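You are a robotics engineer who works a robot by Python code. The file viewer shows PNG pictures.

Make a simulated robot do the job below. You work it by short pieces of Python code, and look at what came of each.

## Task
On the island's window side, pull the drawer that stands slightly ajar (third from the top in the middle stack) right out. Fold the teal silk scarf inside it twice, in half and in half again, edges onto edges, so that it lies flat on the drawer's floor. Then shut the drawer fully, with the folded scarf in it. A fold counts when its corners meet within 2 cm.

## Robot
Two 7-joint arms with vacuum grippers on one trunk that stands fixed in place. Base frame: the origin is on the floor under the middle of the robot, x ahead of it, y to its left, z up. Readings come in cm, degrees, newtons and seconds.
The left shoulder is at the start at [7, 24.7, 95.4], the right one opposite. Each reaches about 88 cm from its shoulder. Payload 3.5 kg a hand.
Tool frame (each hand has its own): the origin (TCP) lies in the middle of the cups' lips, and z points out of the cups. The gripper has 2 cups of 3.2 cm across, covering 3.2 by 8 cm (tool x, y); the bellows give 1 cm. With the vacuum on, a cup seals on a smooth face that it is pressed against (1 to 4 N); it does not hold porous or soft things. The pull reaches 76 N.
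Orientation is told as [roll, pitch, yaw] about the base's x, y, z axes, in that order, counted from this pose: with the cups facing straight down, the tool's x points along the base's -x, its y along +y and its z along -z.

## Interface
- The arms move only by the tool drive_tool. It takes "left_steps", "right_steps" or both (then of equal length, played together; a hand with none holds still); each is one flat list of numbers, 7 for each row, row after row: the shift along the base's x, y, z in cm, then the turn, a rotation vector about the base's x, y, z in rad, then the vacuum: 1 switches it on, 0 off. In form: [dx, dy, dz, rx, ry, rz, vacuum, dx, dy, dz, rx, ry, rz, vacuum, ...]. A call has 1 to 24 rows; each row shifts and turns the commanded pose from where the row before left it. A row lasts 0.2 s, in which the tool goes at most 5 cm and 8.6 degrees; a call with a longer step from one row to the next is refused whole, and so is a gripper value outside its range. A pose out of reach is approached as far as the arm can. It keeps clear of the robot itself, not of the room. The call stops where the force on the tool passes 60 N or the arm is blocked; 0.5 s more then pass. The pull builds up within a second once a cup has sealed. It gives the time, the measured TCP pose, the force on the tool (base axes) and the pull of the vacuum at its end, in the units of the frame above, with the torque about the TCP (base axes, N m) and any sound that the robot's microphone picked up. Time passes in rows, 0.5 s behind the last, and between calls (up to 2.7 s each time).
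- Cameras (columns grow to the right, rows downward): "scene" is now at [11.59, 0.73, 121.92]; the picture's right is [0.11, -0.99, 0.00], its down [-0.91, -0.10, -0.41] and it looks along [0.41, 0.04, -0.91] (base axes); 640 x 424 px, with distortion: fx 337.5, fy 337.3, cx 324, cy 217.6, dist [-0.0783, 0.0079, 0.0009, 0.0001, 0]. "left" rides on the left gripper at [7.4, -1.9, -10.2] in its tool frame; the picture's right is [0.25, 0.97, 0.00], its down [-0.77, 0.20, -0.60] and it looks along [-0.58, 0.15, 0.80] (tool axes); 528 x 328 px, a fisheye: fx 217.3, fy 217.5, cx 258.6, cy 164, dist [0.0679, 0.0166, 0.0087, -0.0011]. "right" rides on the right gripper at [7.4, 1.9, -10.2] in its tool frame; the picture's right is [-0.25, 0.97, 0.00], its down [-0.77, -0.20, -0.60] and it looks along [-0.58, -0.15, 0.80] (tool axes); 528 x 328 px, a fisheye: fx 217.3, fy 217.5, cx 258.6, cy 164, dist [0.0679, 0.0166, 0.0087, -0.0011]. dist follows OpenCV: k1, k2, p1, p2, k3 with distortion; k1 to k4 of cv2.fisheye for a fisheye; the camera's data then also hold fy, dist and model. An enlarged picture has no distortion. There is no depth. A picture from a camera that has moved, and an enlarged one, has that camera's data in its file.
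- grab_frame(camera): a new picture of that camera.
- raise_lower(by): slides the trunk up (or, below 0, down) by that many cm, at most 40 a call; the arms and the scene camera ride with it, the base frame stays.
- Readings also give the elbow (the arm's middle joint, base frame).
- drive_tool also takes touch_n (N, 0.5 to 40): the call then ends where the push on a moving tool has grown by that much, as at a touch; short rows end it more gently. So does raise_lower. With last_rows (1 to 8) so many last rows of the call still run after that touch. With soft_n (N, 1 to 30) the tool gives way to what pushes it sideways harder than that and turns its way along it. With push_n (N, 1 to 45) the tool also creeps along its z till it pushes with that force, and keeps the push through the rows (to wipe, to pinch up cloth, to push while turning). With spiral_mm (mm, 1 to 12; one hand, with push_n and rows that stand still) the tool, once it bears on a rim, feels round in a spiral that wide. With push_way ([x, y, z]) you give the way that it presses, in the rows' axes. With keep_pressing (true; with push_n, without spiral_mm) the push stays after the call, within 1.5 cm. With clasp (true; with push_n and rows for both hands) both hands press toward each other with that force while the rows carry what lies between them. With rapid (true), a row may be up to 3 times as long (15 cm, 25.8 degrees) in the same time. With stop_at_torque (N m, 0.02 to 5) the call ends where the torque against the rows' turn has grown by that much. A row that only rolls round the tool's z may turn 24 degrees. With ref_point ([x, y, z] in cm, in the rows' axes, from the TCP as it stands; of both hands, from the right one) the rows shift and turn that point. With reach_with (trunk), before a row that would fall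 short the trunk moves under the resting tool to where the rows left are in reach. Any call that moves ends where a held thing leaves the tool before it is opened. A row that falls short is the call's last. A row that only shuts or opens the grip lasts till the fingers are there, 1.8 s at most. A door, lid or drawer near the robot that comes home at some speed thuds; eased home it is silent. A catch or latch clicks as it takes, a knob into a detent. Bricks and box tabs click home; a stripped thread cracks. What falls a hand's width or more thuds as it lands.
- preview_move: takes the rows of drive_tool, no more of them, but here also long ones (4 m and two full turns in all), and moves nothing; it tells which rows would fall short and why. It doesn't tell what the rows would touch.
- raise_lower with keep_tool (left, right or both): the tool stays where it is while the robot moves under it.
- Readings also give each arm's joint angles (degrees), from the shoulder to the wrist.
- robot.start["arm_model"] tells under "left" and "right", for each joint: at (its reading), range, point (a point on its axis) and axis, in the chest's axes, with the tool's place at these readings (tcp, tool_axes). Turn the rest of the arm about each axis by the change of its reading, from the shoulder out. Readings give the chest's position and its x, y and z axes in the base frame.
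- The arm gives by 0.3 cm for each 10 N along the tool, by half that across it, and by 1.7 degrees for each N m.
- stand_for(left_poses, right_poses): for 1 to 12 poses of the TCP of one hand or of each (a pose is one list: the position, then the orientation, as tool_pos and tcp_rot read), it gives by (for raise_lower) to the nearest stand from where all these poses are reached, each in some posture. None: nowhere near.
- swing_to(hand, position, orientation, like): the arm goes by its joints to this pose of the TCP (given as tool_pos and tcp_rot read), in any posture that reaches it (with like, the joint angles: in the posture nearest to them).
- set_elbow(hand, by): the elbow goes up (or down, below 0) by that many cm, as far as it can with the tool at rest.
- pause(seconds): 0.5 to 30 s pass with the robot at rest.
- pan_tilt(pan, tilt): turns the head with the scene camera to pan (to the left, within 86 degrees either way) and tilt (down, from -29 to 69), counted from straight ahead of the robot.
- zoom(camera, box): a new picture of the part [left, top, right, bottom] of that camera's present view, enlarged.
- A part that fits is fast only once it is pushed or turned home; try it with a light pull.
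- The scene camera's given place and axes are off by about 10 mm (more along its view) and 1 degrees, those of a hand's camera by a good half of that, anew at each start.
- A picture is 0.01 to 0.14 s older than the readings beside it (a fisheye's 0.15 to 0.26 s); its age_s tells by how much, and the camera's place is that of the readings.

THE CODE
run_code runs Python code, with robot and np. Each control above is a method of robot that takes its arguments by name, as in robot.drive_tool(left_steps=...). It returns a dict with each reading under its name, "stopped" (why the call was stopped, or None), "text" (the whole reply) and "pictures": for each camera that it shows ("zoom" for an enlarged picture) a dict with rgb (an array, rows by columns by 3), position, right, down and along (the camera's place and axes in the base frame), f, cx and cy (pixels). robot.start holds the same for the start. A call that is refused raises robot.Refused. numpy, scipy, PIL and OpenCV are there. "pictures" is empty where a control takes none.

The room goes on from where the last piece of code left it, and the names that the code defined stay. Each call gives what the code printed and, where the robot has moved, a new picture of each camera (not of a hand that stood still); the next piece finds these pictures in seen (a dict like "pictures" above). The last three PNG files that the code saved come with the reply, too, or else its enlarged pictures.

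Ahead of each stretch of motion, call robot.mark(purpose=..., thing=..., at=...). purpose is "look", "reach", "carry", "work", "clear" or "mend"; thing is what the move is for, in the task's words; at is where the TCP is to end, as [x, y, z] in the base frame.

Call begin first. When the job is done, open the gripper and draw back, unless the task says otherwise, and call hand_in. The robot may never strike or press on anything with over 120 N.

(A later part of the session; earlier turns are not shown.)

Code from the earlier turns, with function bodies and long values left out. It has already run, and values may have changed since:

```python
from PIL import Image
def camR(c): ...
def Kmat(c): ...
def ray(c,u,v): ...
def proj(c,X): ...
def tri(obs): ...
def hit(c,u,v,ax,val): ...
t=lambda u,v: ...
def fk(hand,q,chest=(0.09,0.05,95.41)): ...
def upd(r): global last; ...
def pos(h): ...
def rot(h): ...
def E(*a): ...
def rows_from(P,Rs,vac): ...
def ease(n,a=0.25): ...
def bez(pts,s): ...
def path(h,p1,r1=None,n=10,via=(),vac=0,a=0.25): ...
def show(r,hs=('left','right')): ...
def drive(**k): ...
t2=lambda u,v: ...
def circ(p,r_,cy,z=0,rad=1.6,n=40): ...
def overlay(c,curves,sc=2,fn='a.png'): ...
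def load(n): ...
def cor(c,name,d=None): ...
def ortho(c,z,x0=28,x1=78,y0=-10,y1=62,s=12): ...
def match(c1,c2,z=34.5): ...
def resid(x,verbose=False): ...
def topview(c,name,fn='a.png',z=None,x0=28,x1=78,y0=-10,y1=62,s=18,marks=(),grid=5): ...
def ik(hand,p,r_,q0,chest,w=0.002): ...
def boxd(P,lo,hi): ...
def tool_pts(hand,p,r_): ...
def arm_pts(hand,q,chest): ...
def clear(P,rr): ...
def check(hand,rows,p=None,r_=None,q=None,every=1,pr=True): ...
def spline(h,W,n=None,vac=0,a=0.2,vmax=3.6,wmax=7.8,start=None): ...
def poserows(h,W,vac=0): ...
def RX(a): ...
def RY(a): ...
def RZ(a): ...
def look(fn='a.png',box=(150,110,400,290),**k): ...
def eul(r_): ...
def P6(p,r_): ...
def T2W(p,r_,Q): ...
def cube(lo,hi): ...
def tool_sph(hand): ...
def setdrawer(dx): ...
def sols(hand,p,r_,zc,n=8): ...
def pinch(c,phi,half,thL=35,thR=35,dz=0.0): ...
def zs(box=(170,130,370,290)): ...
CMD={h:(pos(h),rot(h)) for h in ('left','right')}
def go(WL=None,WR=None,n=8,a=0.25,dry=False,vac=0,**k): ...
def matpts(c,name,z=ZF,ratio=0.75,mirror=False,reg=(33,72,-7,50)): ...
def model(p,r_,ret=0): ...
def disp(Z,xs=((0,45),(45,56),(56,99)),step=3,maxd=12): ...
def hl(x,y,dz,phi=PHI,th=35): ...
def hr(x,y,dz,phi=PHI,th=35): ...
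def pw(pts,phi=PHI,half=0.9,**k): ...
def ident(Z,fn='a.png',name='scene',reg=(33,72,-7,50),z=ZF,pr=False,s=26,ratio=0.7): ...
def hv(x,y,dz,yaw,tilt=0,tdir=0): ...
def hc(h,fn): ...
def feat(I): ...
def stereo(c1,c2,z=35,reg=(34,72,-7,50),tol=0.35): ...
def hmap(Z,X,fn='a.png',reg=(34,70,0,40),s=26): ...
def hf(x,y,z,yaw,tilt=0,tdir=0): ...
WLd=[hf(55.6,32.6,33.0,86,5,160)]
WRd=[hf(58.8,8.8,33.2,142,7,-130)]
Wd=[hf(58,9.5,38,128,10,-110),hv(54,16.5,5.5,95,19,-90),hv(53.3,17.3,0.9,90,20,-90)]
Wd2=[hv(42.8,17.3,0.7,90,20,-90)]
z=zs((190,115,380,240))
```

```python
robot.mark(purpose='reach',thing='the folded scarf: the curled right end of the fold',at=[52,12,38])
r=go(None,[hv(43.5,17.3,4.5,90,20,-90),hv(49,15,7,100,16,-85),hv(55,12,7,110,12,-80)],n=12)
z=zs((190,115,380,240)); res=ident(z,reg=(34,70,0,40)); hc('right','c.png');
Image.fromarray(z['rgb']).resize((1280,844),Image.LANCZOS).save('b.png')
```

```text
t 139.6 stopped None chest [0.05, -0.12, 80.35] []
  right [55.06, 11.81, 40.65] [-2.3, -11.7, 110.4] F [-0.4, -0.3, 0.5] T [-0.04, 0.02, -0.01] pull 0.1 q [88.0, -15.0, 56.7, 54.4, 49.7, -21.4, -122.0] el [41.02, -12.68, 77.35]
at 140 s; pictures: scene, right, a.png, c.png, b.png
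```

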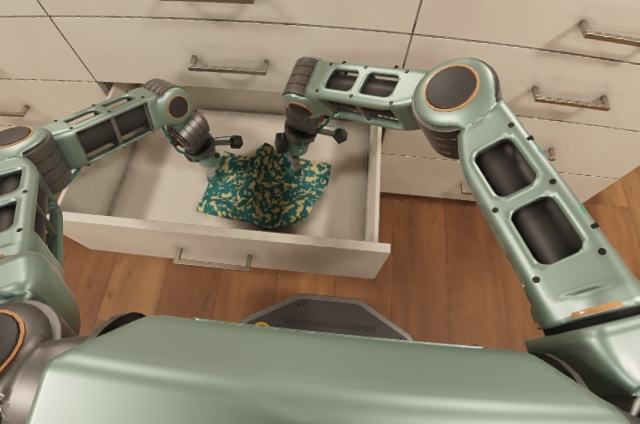

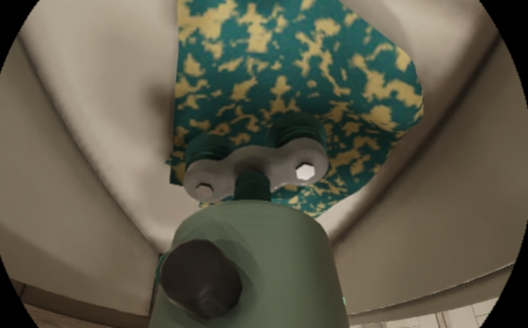

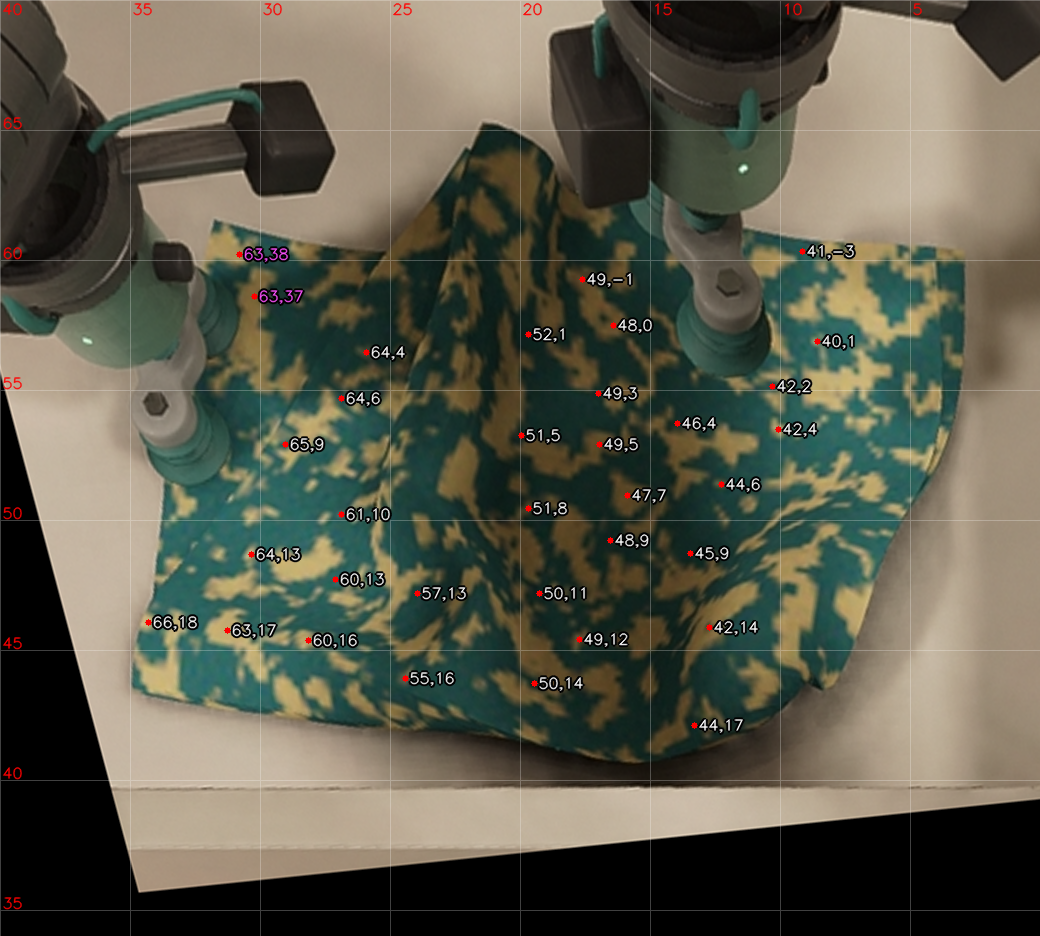

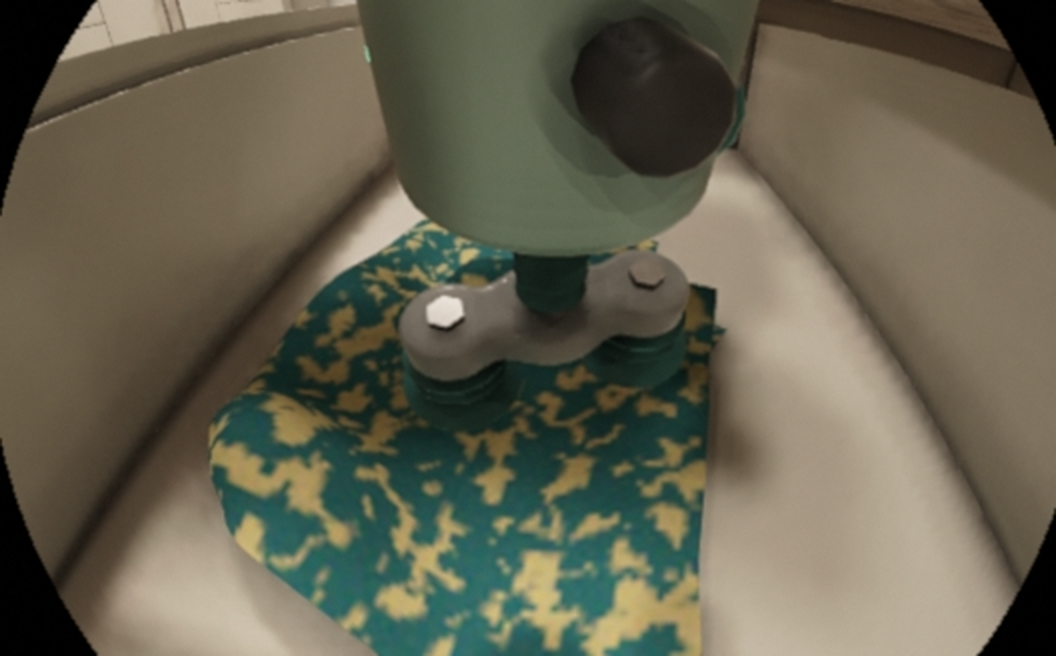

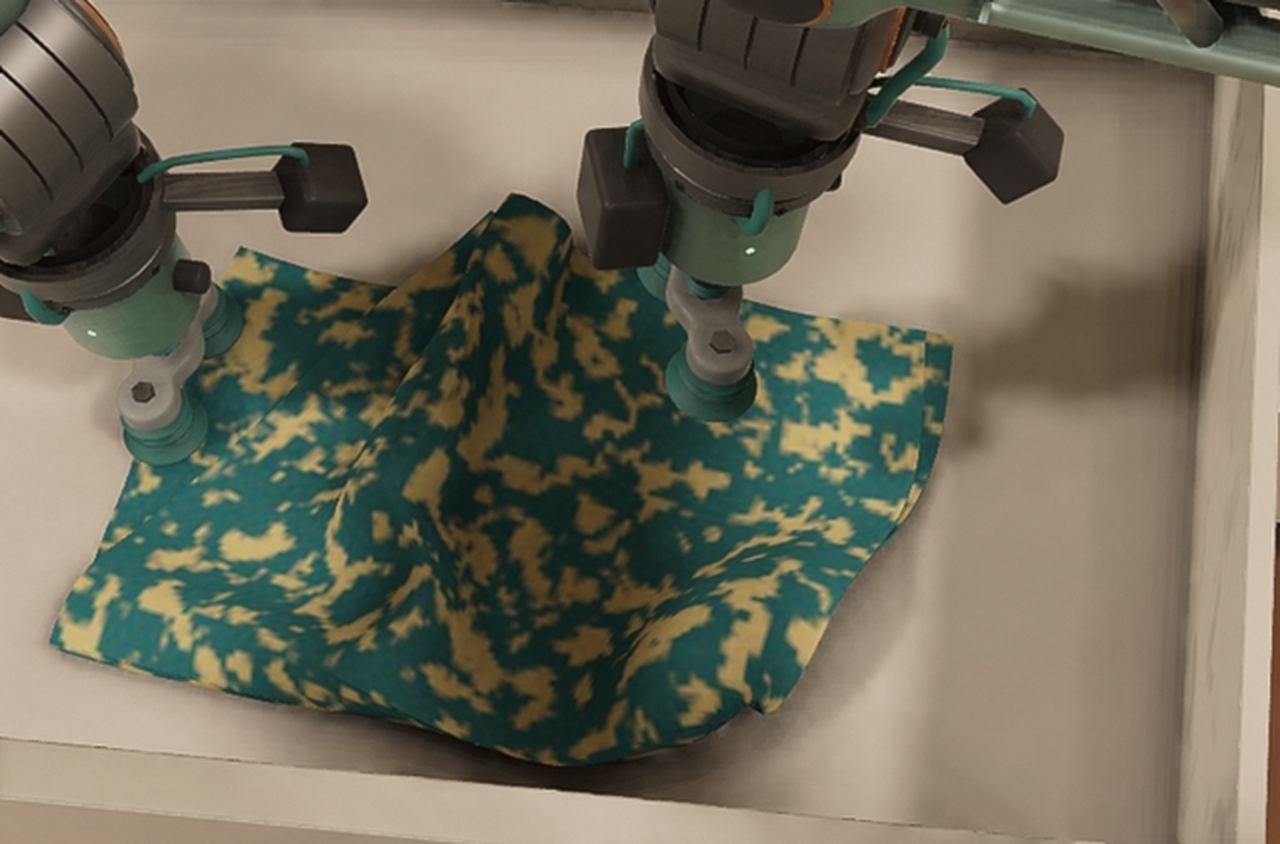

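```python
Wd=[hv(51.3,13.2,3.5,125,8,-80),hv(50.3,13.0,0.9,132,6,-70)]
Wd2=[hv(46,9.3,0.7,135,5,-50),hv(42.3,6.0,0.6,135,5,-20)]
go(None,Wd+Wd2,n=24,dry=True)
robot.mark(purpose='work',thing='the folded scarf: smooth the right end of the fold',at=[42.3,6,34.3])
r=go(None,Wd,n=8)
r=go(None,Wd2,n=15)
hc('right','c.png');
r=go(None,[hv(43,6.5,3.5,132,5,-30),hv(49,7.5,4.5,112,5,-70),hv(54,8,3,95,6,-90)],n=11)
z=zs((190,115,380,240)); res=ident(z,reg=(34,70,0,40)); hc('right','b.png');
```

```text
right
1 [54.93 12.03 40.79] err0.0 tool (6.4, 'cab', 8) arm (6.3, 'cab', 17) [  88.  -16.   57.   54.   50.  -22. -122.]
5 [53.49 12.67 39.89] err0.0 tool (7.4, 'wallR', 9) arm (7.7, 'h2', 17) [  88.  -17.   55.   56.   49.  -20. -124.]
9 [51.34 13.2  37.32] err0.0 tool (8.7, 'wallR', 9) arm (9.0, 'h2', 17) [  86.  -20.   51.   56.   48.  -19. -130.]
13 [49.63 12.61 34.44] err0.0 tool (9.1, 'wallR', 9) arm (10.9, 'h2', 16) [  84.  -22.   47.   55.   47.  -20. -136.]
17 [45.81  9.13 34.26] err0.0 tool (6.0, 'wallR', 9) arm (8.1, 'front', 17) [  87.  -16.   49.   71.   47.  -12. -133.]
21 [42.95  6.59 34.23] err0.0 tool (3.8, 'wallR', 9) arm (5.6, 'front', 17) [  88.  -13.   49.   80.   48.   -9. -130.]
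24 [42.3   6.   34.23] err0.0 tool (3.3, 'wallR', 9) arm (5.1, 'front', 17) [  88.  -12.   50.   82.   48.   -8. -129.]
every row is in reach
t 141.7 stopped None chest [-0.09, 0.05, 80.46] []
  right [50.36, 13.05, 34.47] [-2.3, -5.6, 132.2] F [-0.2, -0.2, 0.8] T [0.02, 0.0, 0.03] pull 0.1 q [83.2, -22.7, 47.1, 52.1, 47.1, -20.5, -136.8] el [38.49, -8.7, 74.76]
t 144.9 stopped None chest [-0.03, -0.1, 80.22] []
  right [42.32, 5.98, 33.97] [1.9, -4.5, 134.8] F [0.6, -0.1, 0.7] T [0.03, 0.0, 0.02] pull 0.0 q [87.6, -11.5, 50.4, 81.9, 48.5, -7.0, -129.5] el [41.34, -15.25, 76.47]
t 147.6 stopped None chest [0.0, -0.01, 80.34] []
  right [54.11, 7.95, 36.55] [-0.4, -5.7, 95.1] F [0.0, 0.0, -0.1] T [0.0, 0.0, 0.0] pull 0.1 q [84.4, -13.7, 55.1, 55.9, 52.8, -14.8, -108.6] el [40.82, -13.62, 75.6]
at 148 s; pictures: scene, right, c.png, a.png, b.png
```

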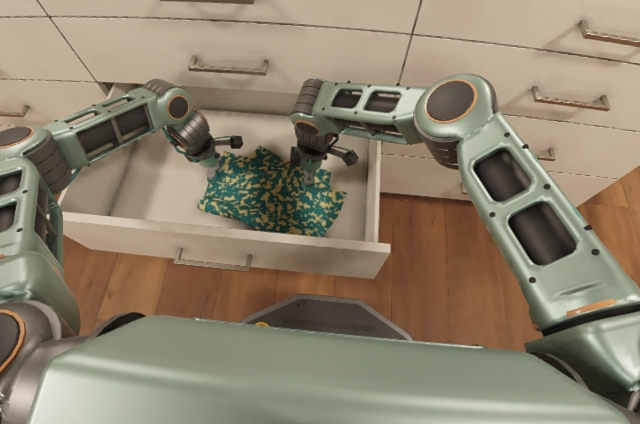

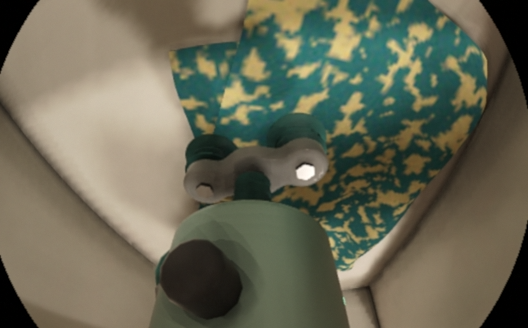

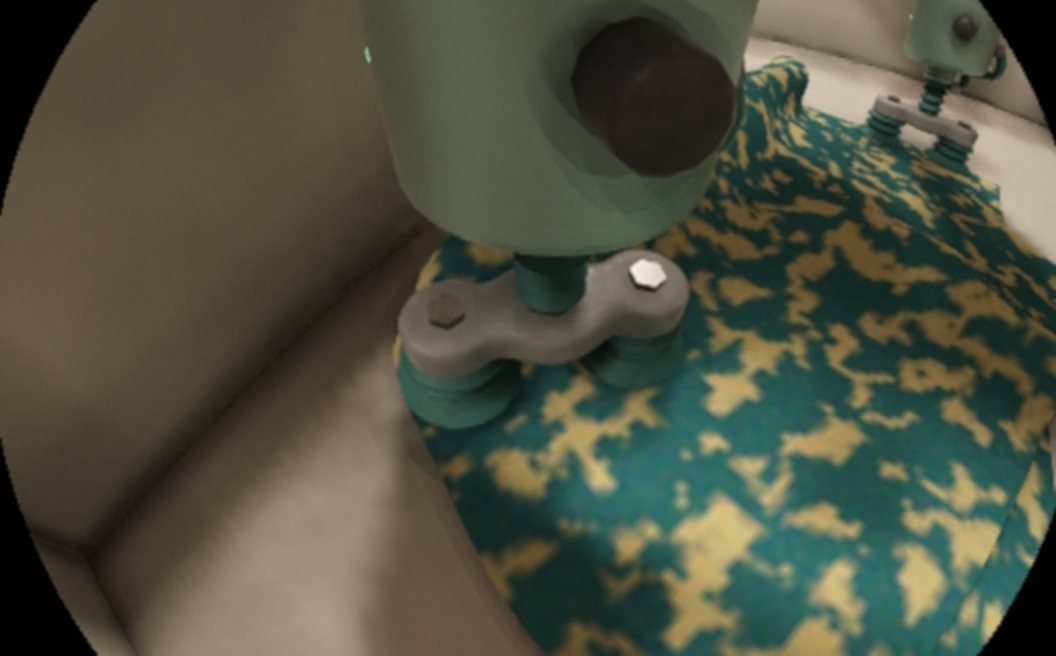

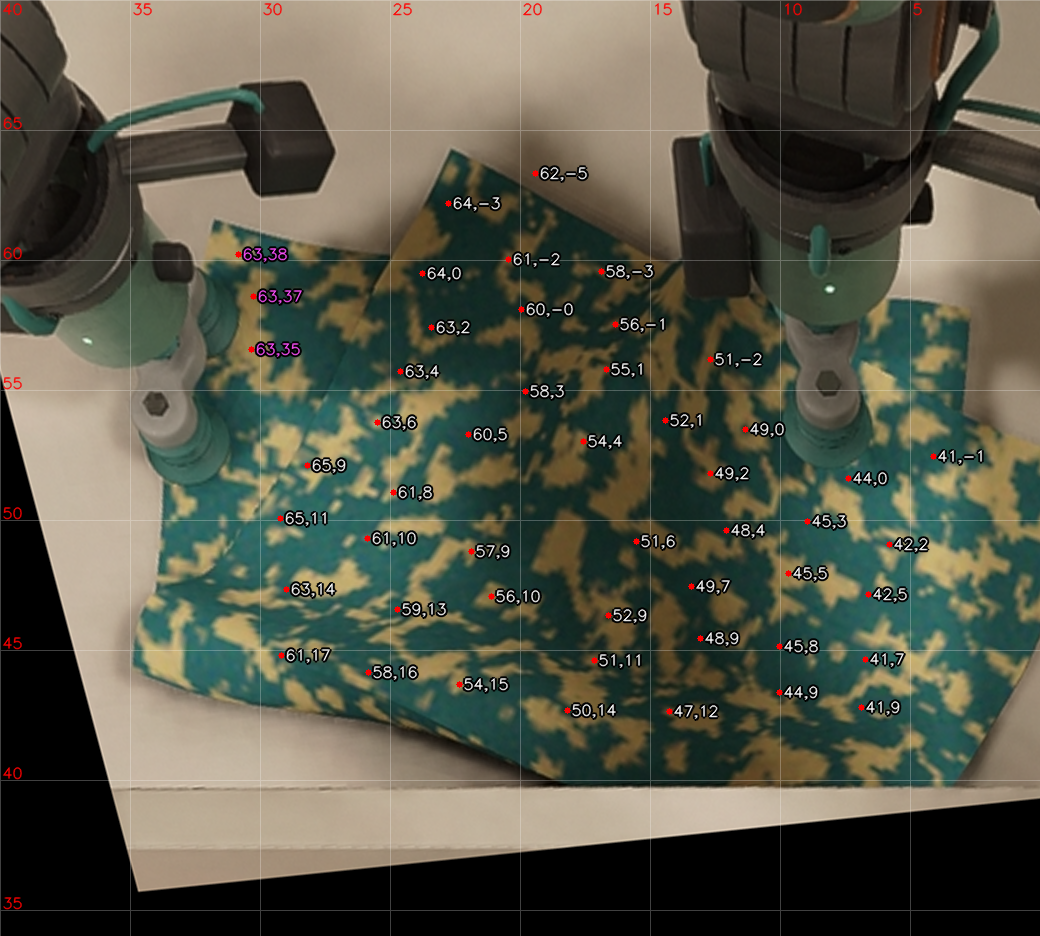

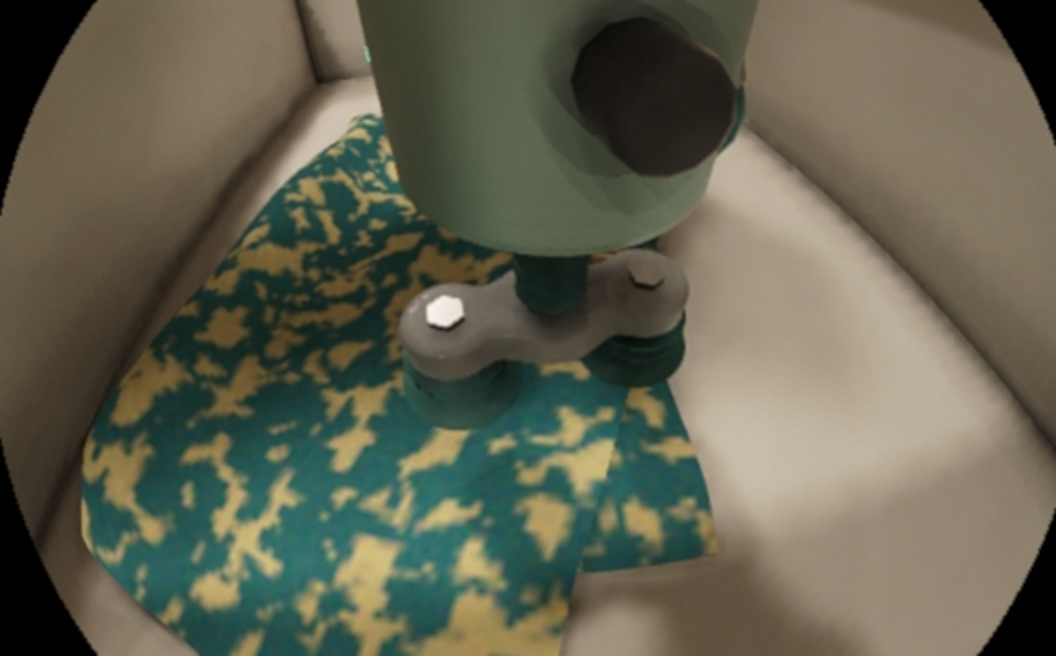

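```python
def arc(c,p,a):
    c=np.array(c,float); v=RZ(a).apply([p[0]-c[0],p[1]-c[1],0]); return c+v[:2]
Wd=[hv(55.5,12,2.6,82,20,-98),hv(55.8,15,0.15,80,28,-100)]
Wd2=[hv(*arc((37.2,19.5),(55.8,15),a),0.15,80+a,28,-100+a) for a in (7,14,19)]
go(None,Wd+Wd2,n=24,dry=True)
robot.mark(purpose='work',thing='the folded scarf: swing the top layer onto the lower one',at=[56.3,21.3,34.3])
r=go(None,Wd,n=9)
r=go(None,Wd2[:2],n=12)
z=zs((190,115,380,240)); res=ident(z,reg=(34,70,-4,40)); hc('right','b.png'); hc('left','c.png');
```

```text
right
1 [54.02  8.02 36.59] err0.0 tool (3.5, 'wallR', 9) arm (7.9, 'cab', 17) [  84.  -13.   56.   57.   53.  -14. -108.]
5 [54.54  8.76 36.59] err0.0 tool (3.8, 'wallR', 9) arm (7.5, 'cab', 17) [  83.  -12.   58.   57.   51.  -13. -105.]
9 [55.31 11.03 36.56] err0.0 tool (5.2, 'wallR', 9) arm (7.3, 'cab', 17) [  81.   -9.   62.   57.   46.  -10. -101.]
13 [55.74 14.43 34.51] err0.0 tool (7.5, 'wallR', 9) arm (7.7, 'cab', 17) [  75.   -8.   64.   54.   36.   -7. -102.]
17 [56.26 17.87 34.3 ] err0.0 tool (6.0, 'cab', 8) arm (5.9, 'cab', 17) [  74.  -18.   59.   37.   35.  -21. -109.]
21 [56.3  20.66 34.3 ] err1.1 tool (4.6, 'cab', 8) arm (5.5, 'cab', 17) [  74.  -23.   47.   32.   25.  -31. -105.]
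24 [56.25 21.3  34.3 ] err1.6 tool (4.4, 'cab', 8) arm (5.7, 'cab', 17) [  74.  -23.   48.   33.   25.  -31. -107.]
right hand would fall short: row 19, 20, 22 (row 19: joint 2 at its end (1 is at the shoulder); short by 0.6 cm and 2.0 degrees; the last pose is in reach with the trunk moved by -15.0 cm; with reach_with the robot looks for a place from which the rows are in reach)
t 149.7 stopped None chest [0.07, -0.02, 80.35] []
  right [55.86, 14.85, 34.2] [0.3, -28.0, 79.8] F [0.6, 0.1, 0.7] T [0.01, 0.02, 0.01] pull 0.0 q [74.4, -9.0, 64.6, 52.4, 35.4, -8.1, -102.5] el [40.15, -16.27, 69.55]
t 152.4 stopped None chest [0.06, -0.01, 80.4] []
  right [56.33, 19.15, 34.04] [0.3, -27.8, 93.0] F [0.0, 0.6, 1.1] T [0.01, 0.0, 0.0] pull 0.2 q [75.3, -23.4, 40.6, 33.2, 20.6, -32.6, -96.0] el [37.77, -8.56, 69.97]
at 152 s; pictures: scene, right, a.png, b.png, c.png
```

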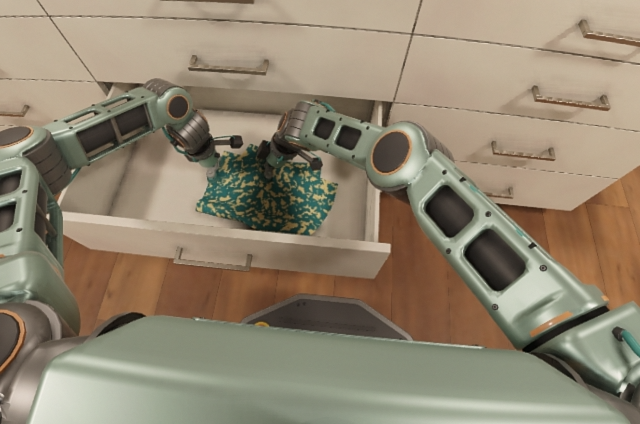

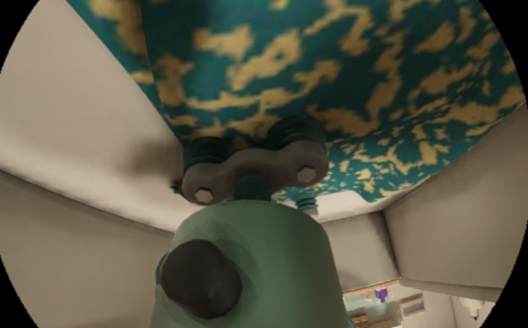

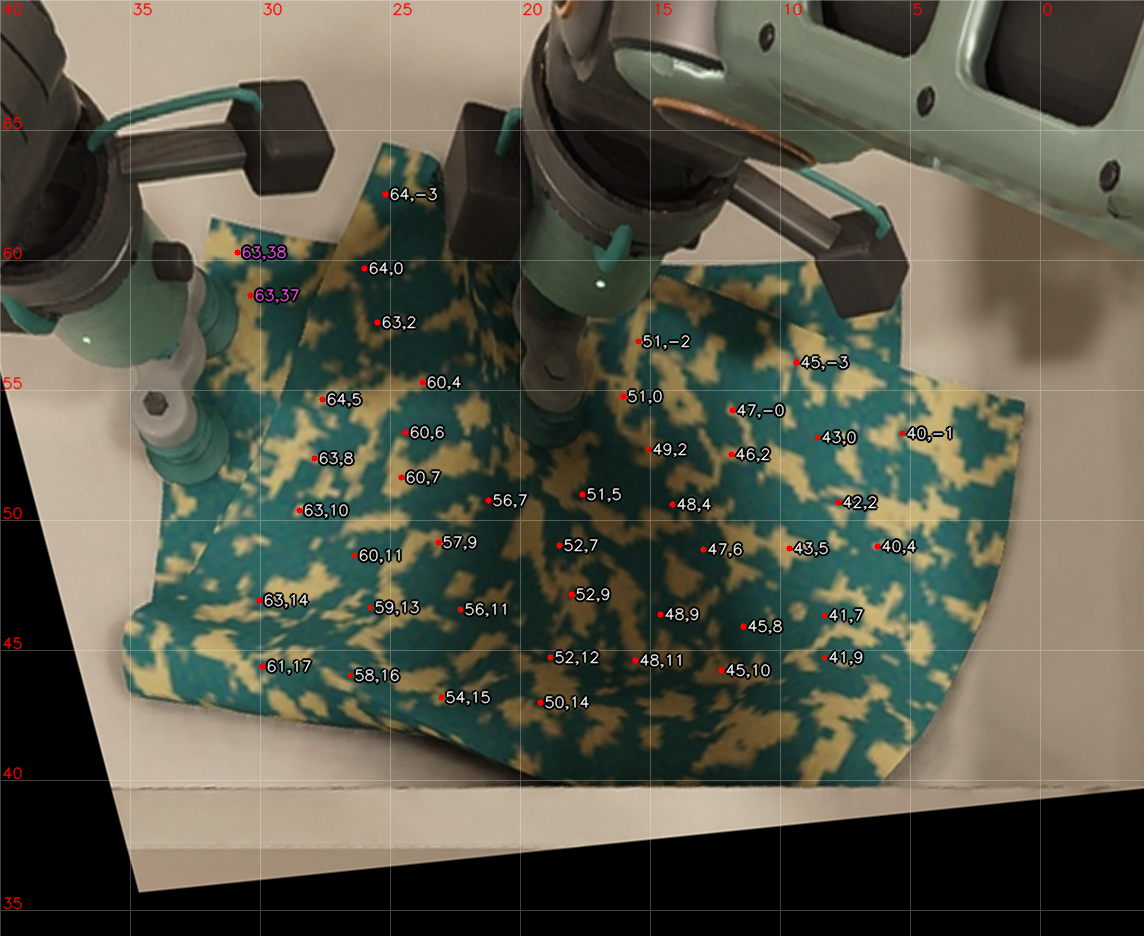

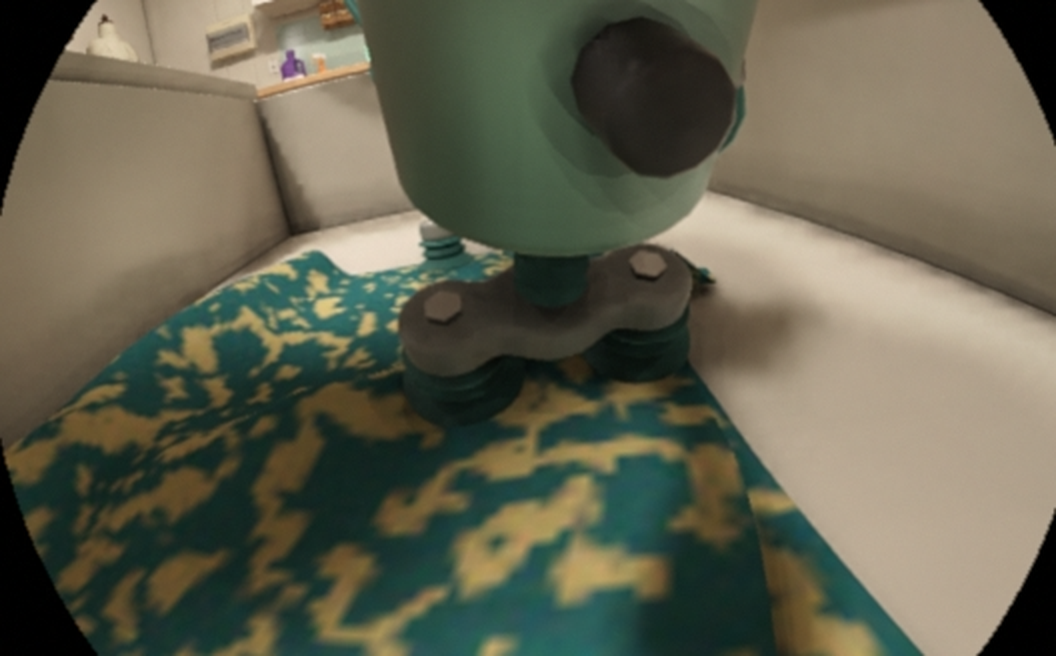

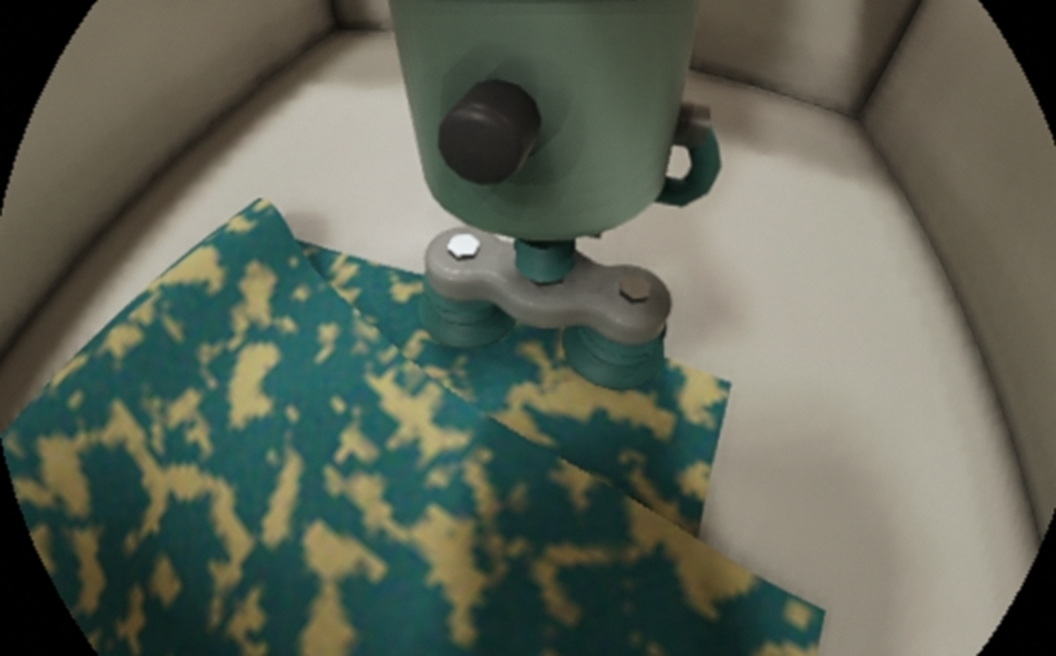

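```python
CMD['right']=(pos('right'),rot('right'))
Wd=[hv(56.5,18,2.5,92,24,-95),hv(59,11,3.5,90,12,-130),hf(60.4,6.3,35.3,90,8,-160)]
go(None,Wd+[hf(60.4,6.3,33.1,90,7,-160),hf(60.2,3.5,33.1,90,7,-160)],n=20,dry=True)
robot.mark(purpose='reach',thing='the folded scarf: right corner of the lower layer',at=[60.4,6.3,33.1])
r=go(None,Wd,n=13)
print(CMD['right'][0]-pos('right'))
z=zs((190,115,380,240)); res=ident(z,reg=(34,70,-4,40)); zr=hc('right','b.png'); topview(zr,'right','c.png',x0=34,x1=70,y0=-4,y1=40,s=26);
```

```text
right
1 [56.33 19.11 34.2 ] err0.1 tool (5.2, 'cab', 8) arm (5.2, 'cab', 17) [  74.  -23.   45.   32.   25.  -31. -101.]
4 [56.44 18.33 36.36] err0.0 tool (6.0, 'cab', 8) arm (5.9, 'cab', 17) [ 80. -21.  48.  42.  29. -24. -99.]
7 [57.41 15.24 37.29] err0.0 tool (6.4, 'cab', 8) arm (6.3, 'cab', 17) [ 85. -20.  47.  48.  34. -19. -97.]
10 [59.01 10.97 37.55] err0.0 tool (5.5, 'cab', 8) arm (5.4, 'cab', 17) [ 87. -20.  43.  49.  39. -19. -96.]
13 [60.28  6.72 36.05] err0.0 tool (2.8, 'wallR', 9) arm (4.1, 'cab', 17) [ 86. -20.  39.  46.  42. -22. -98.]
16 [60.39  6.13 33.1 ] err0.0 tool (2.4, 'wallR', 9) arm (3.7, 'cab', 17) [  80.  -22.   34.   38.   41.  -25. -100.]
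19 [60.22  3.71 33.1 ] err0.0 tool (-0.0, 'wallR', 9) arm (3.9, 'cab', 17) [  83.  -18.   36.   46.   40.  -21. -100.]
20 [60.2  3.5 33.1] err0.0 tool (-0.2, 'wallR', 9) arm (3.9, 'cab', 17) [  83.  -17.   36.   47.   40.  -21. -100.]
every row is in reach
t 155.2 stopped None chest [-0.1, -0.04, 80.66] []
  right [60.37, 6.12, 35.36] [-7.7, -3.1, 90.0] F [0.4, 0.2, 1.2] T [-0.01, 0.01, -0.01] pull 0.0 q [86.1, -20.4, 33.8, 47.5, 37.5, -22.9, -94.4] el [39.42, -10.9, 75.84]
[ 0.03  0.18 -0.06]
at 155 s; pictures: scene, right, a.png, b.png, c.png
```

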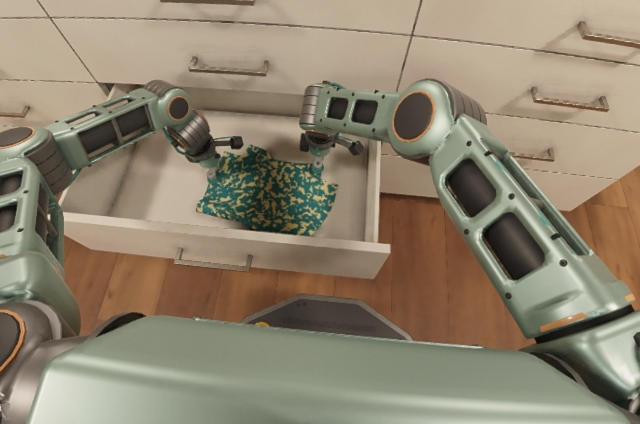

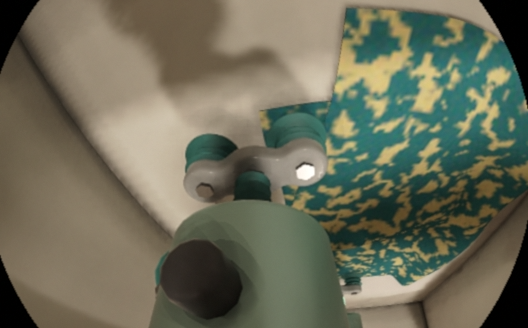

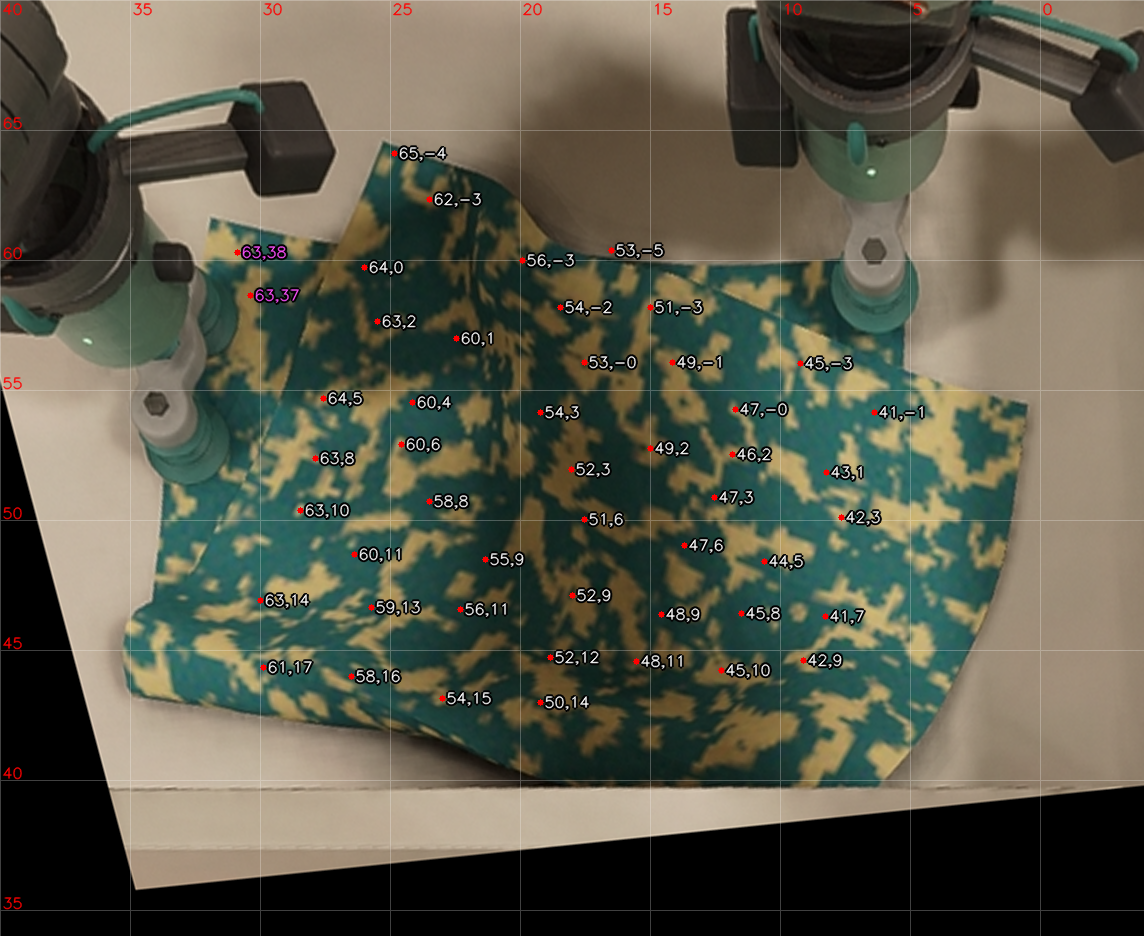

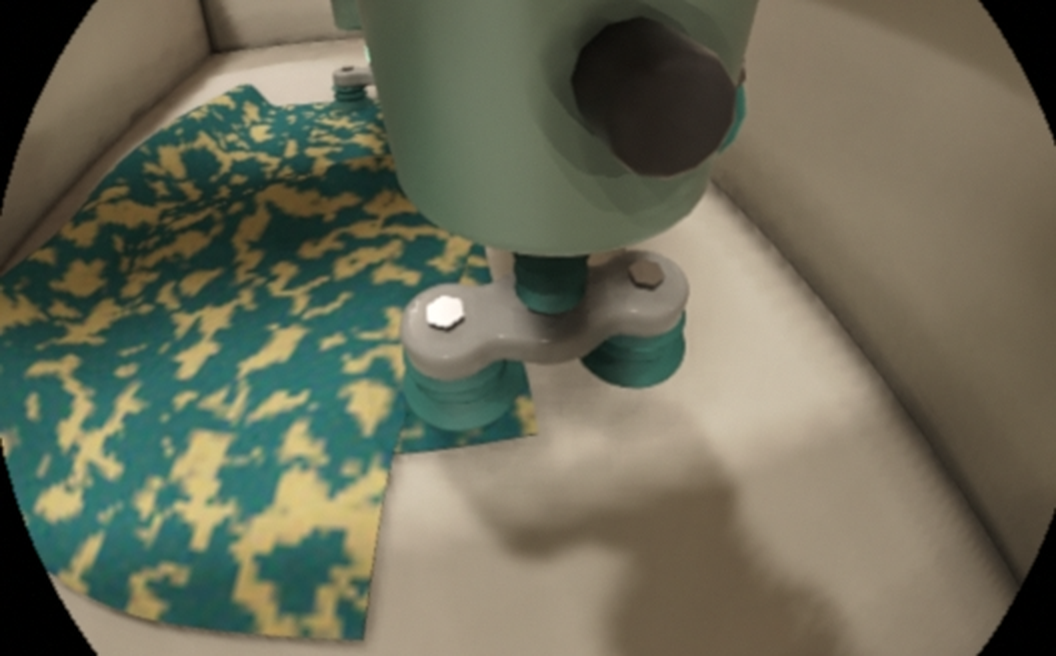

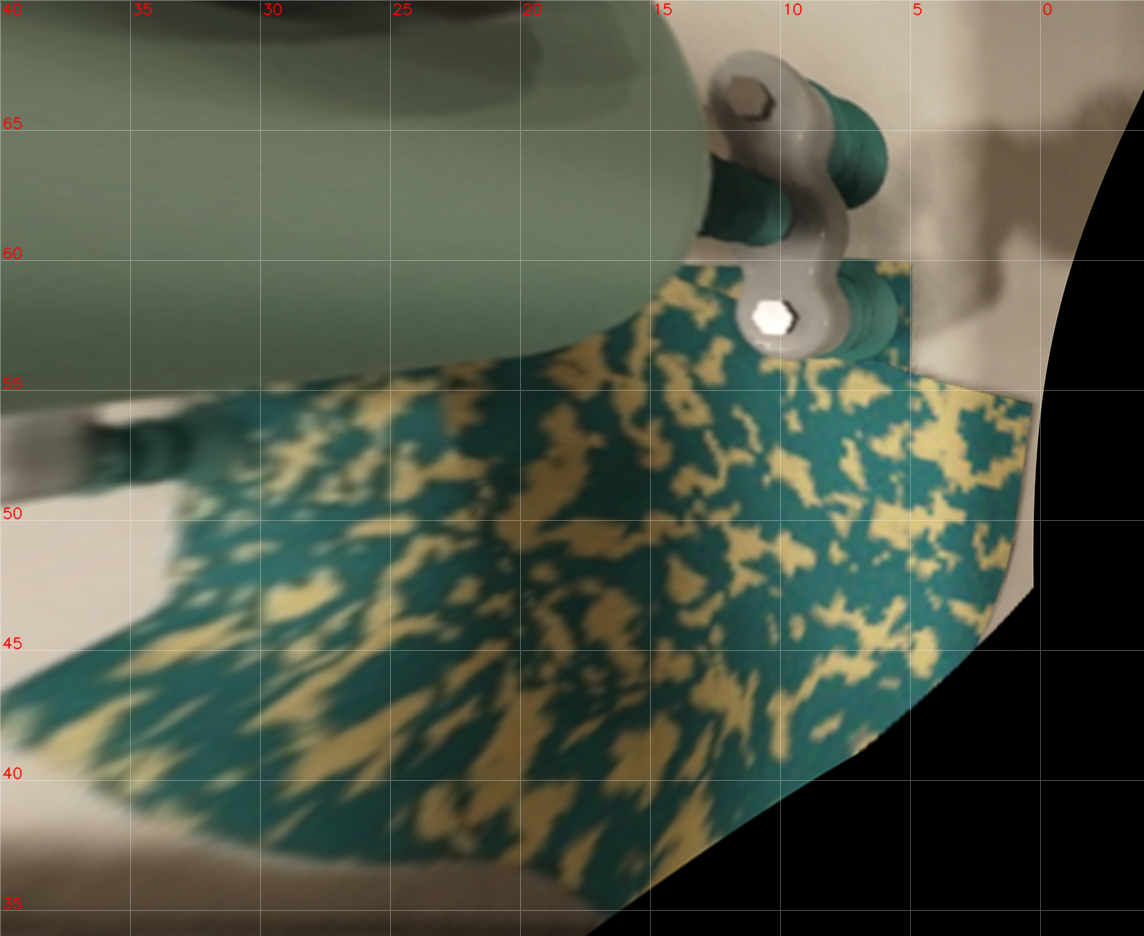

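```python
robot.mark(purpose='work',thing='the folded scarf: hold the lower layer and draw it taut',at=[61,5.9,33.1])
r=go(None,[hf(61.0,6.0,33.05,90,7,-160)],n=5)
r=go([hf(55.8,35.1,33.0,86,5,160)],None,n=7)
robot.mark(purpose='reach',thing='the folded scarf: left part of the top layer',at=[53,26,34])
r=go([hf(55.6,35,35.5,84,5,160),hf(54,32,38,76,3,150)],None,n=7)
z=zs((190,115,380,240)); res=ident(z,reg=(34,70,-4,40)); zl=hc('left','b.png'); topview(zl,'left','c.png',x0=34,x1=70,y0=-4,y1=40,s=26);
```

```text
t 156.5 stopped None chest [-0.11, -0.04, 80.66] []
  right [61.0, 5.71, 33.13] [-6.6, -2.3, 90.0] F [-0.1, -0.2, 0.7] T [0.0, 0.06, 0.0] pull 0.0 q [80.6, -22.9, 28.8, 37.4, 36.6, -28.6, -96.1] el [38.37, -9.37, 72.56]
t 158.4 stopped None chest [-0.11, -0.04, 80.66] []
  left [55.63, 34.87, 33.09] [-4.9, 1.4, 86.2] F [-0.3, -1.5, 2.0] T [0.0, 0.06, 0.01] pull 0.2 q [65.6, 43.9, 90.6, 73.4, 63.8, 12.5, 22.3] el [32.53, 47.15, 69.17]
t 160.3 stopped None chest [0.08, 0.02, 80.31] []
  left [53.83, 31.68, 37.96] [-2.9, 1.0, 76.2] F [-0.1, -0.9, 0.2] T [-0.02, 0.0, 0.0] pull 0.1 q [72.6, 44.8, 87.6, 84.6, 71.1, 11.3, 24.2] el [33.19, 47.59, 72.13]
at 160 s; pictures: scene, right, left, a.png, b.png, c.png
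```

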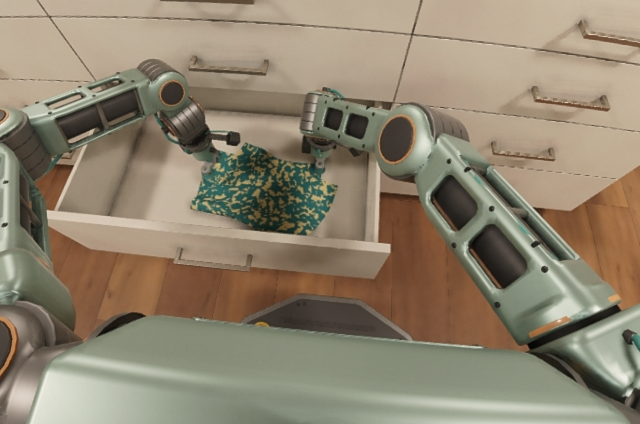

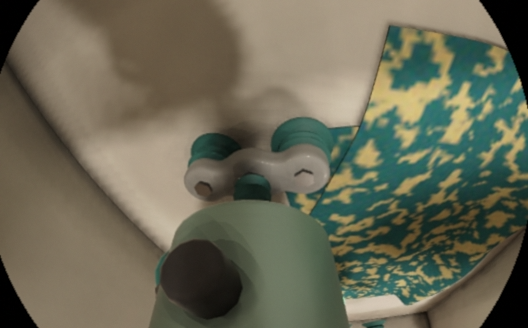

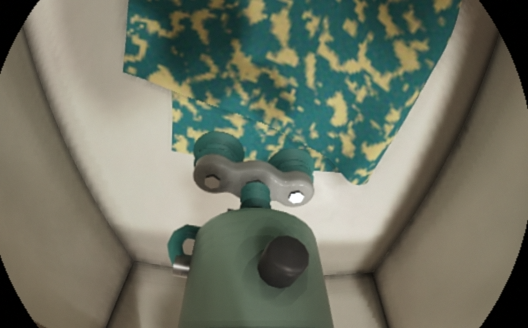

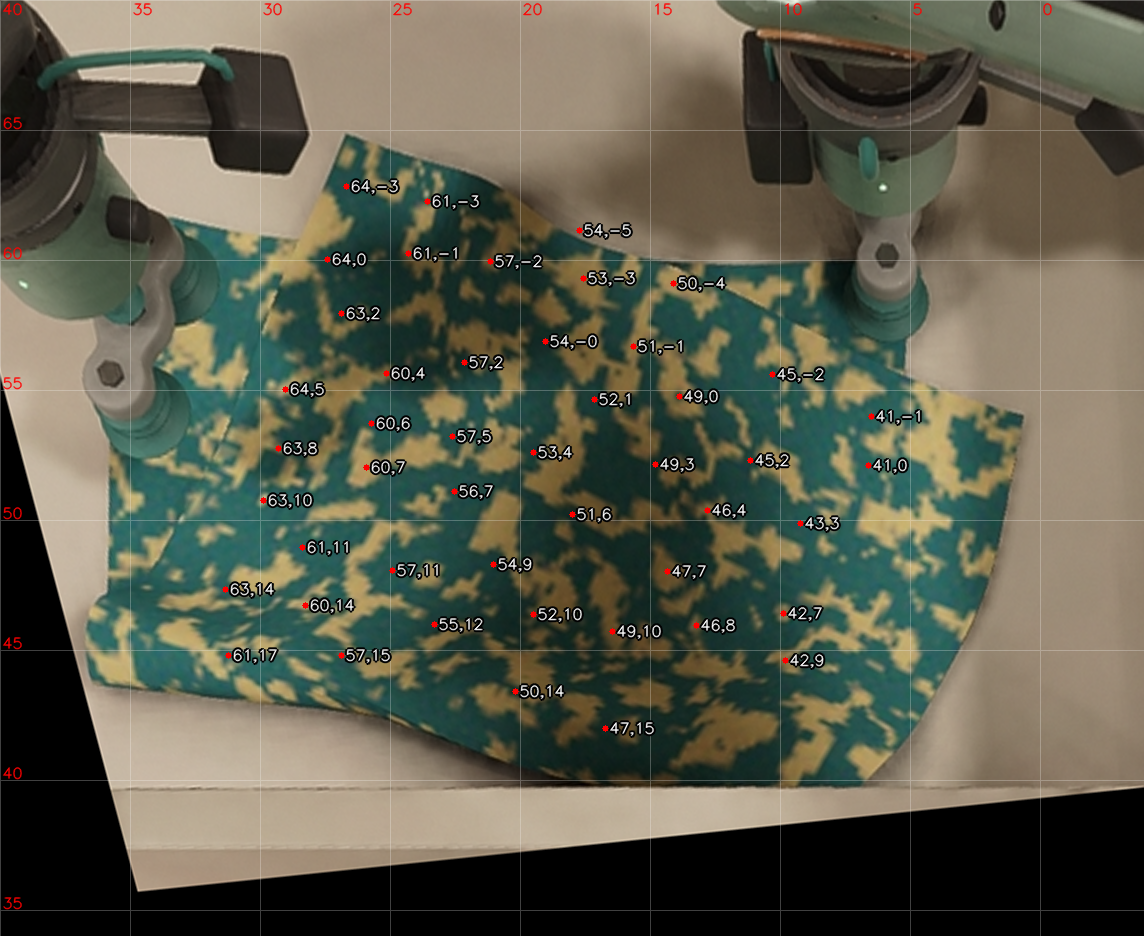

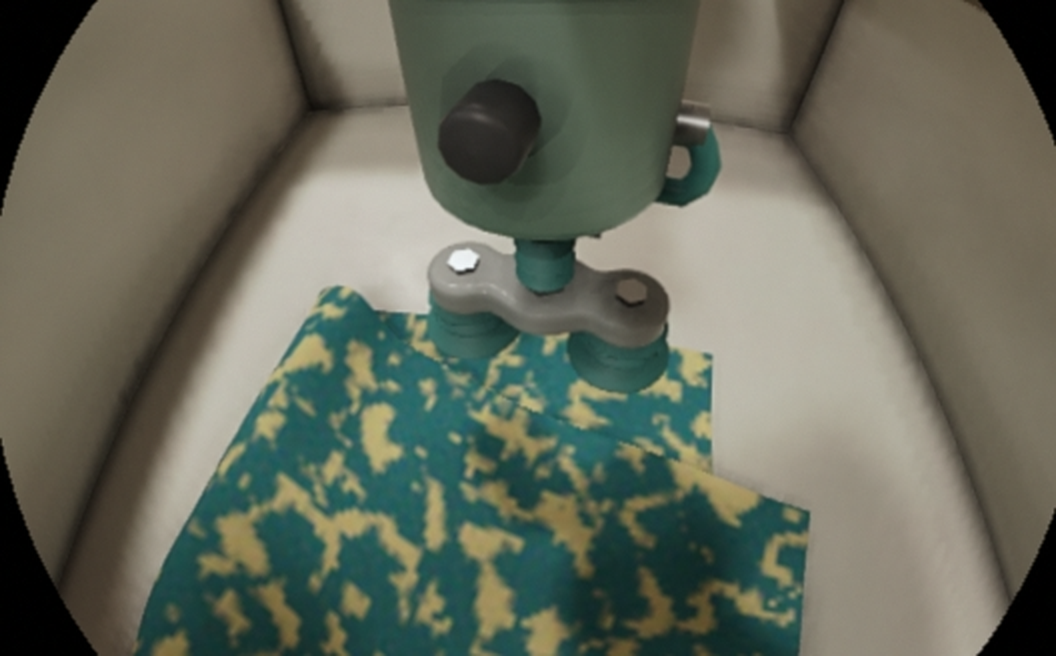

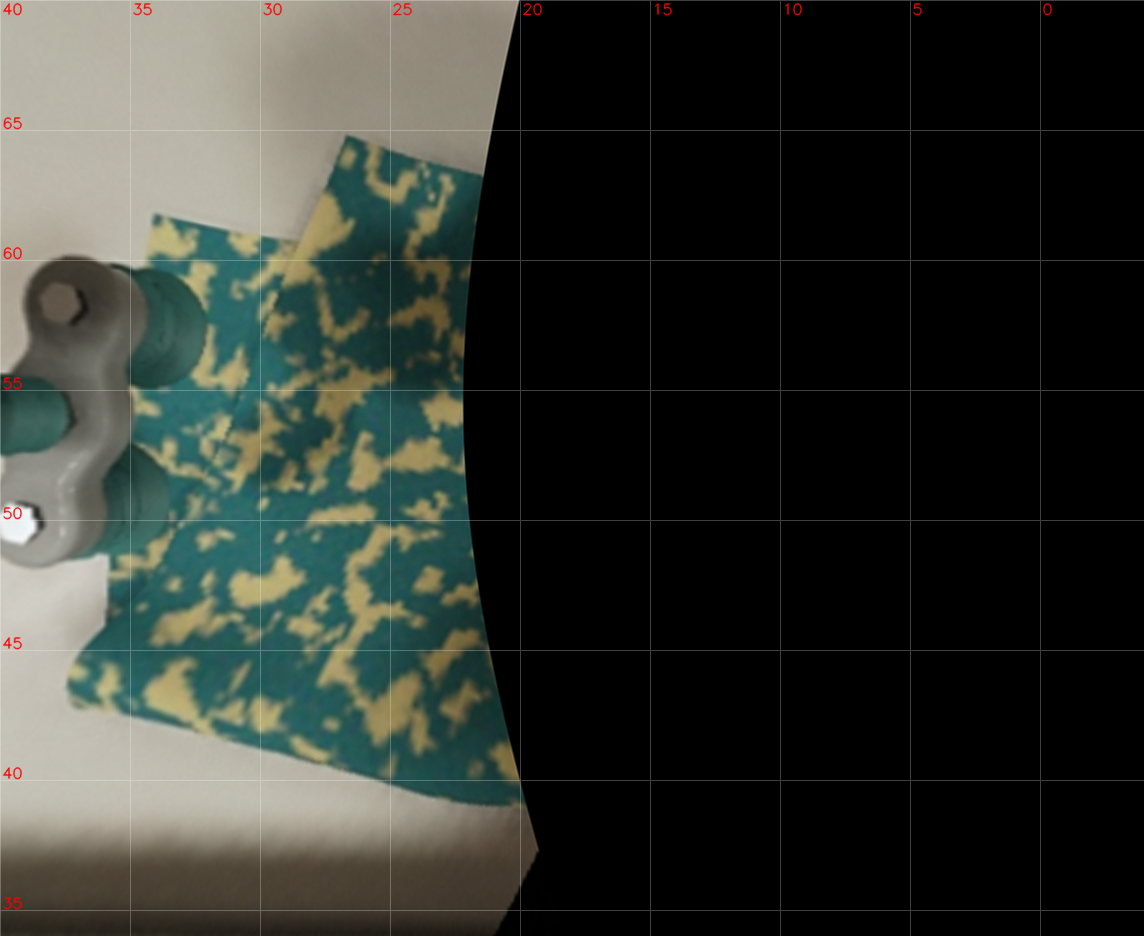

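```python
robot.mark(purpose='work',thing='the folded scarf: bring the top left corner onto the lower one',at=[53.8,31.3,33.8])
r=go([hv(55.8,27.5,3,67,3,150),hv(56.3,26.5,0.25,65,3,155)],None,n=9)
r=go([hv(55.3,29,0.25,74,3,164),hv(53.8,31.3,0.25,83,3,173)],None,n=14)
z=zs((190,115,380,240)); res=ident(z,reg=(34,70,-4,40)); zl=hc('left','b.png'); zr=hc('right','c.png')
```

```text
t 162.3 stopped None chest [0.08, 0.01, 80.31] []
  left [56.1, 26.41, 33.87] [-2.9, -0.1, 64.9] F [-0.7, 0.3, 0.1] T [0.03, 0.0, 0.01] pull 0.0 q [71.4, 34.3, 82.9, 74.9, 66.1, 11.1, 14.1] el [36.73, 42.48, 70.23]
t 165.4 stopped None chest [-0.04, -0.01, 80.37] []
  left [53.64, 31.1, 33.61] [-3.2, 0.0, 82.9] F [0.2, 0.7, 0.3] T [0.02, -0.01, 0.0] pull 0.0 q [68.5, 42.3, 86.5, 81.0, 66.7, 14.3, 29.1] el [33.44, 46.54, 69.87]
at 165 s; pictures: scene, left, a.png, b.png, c.png
```

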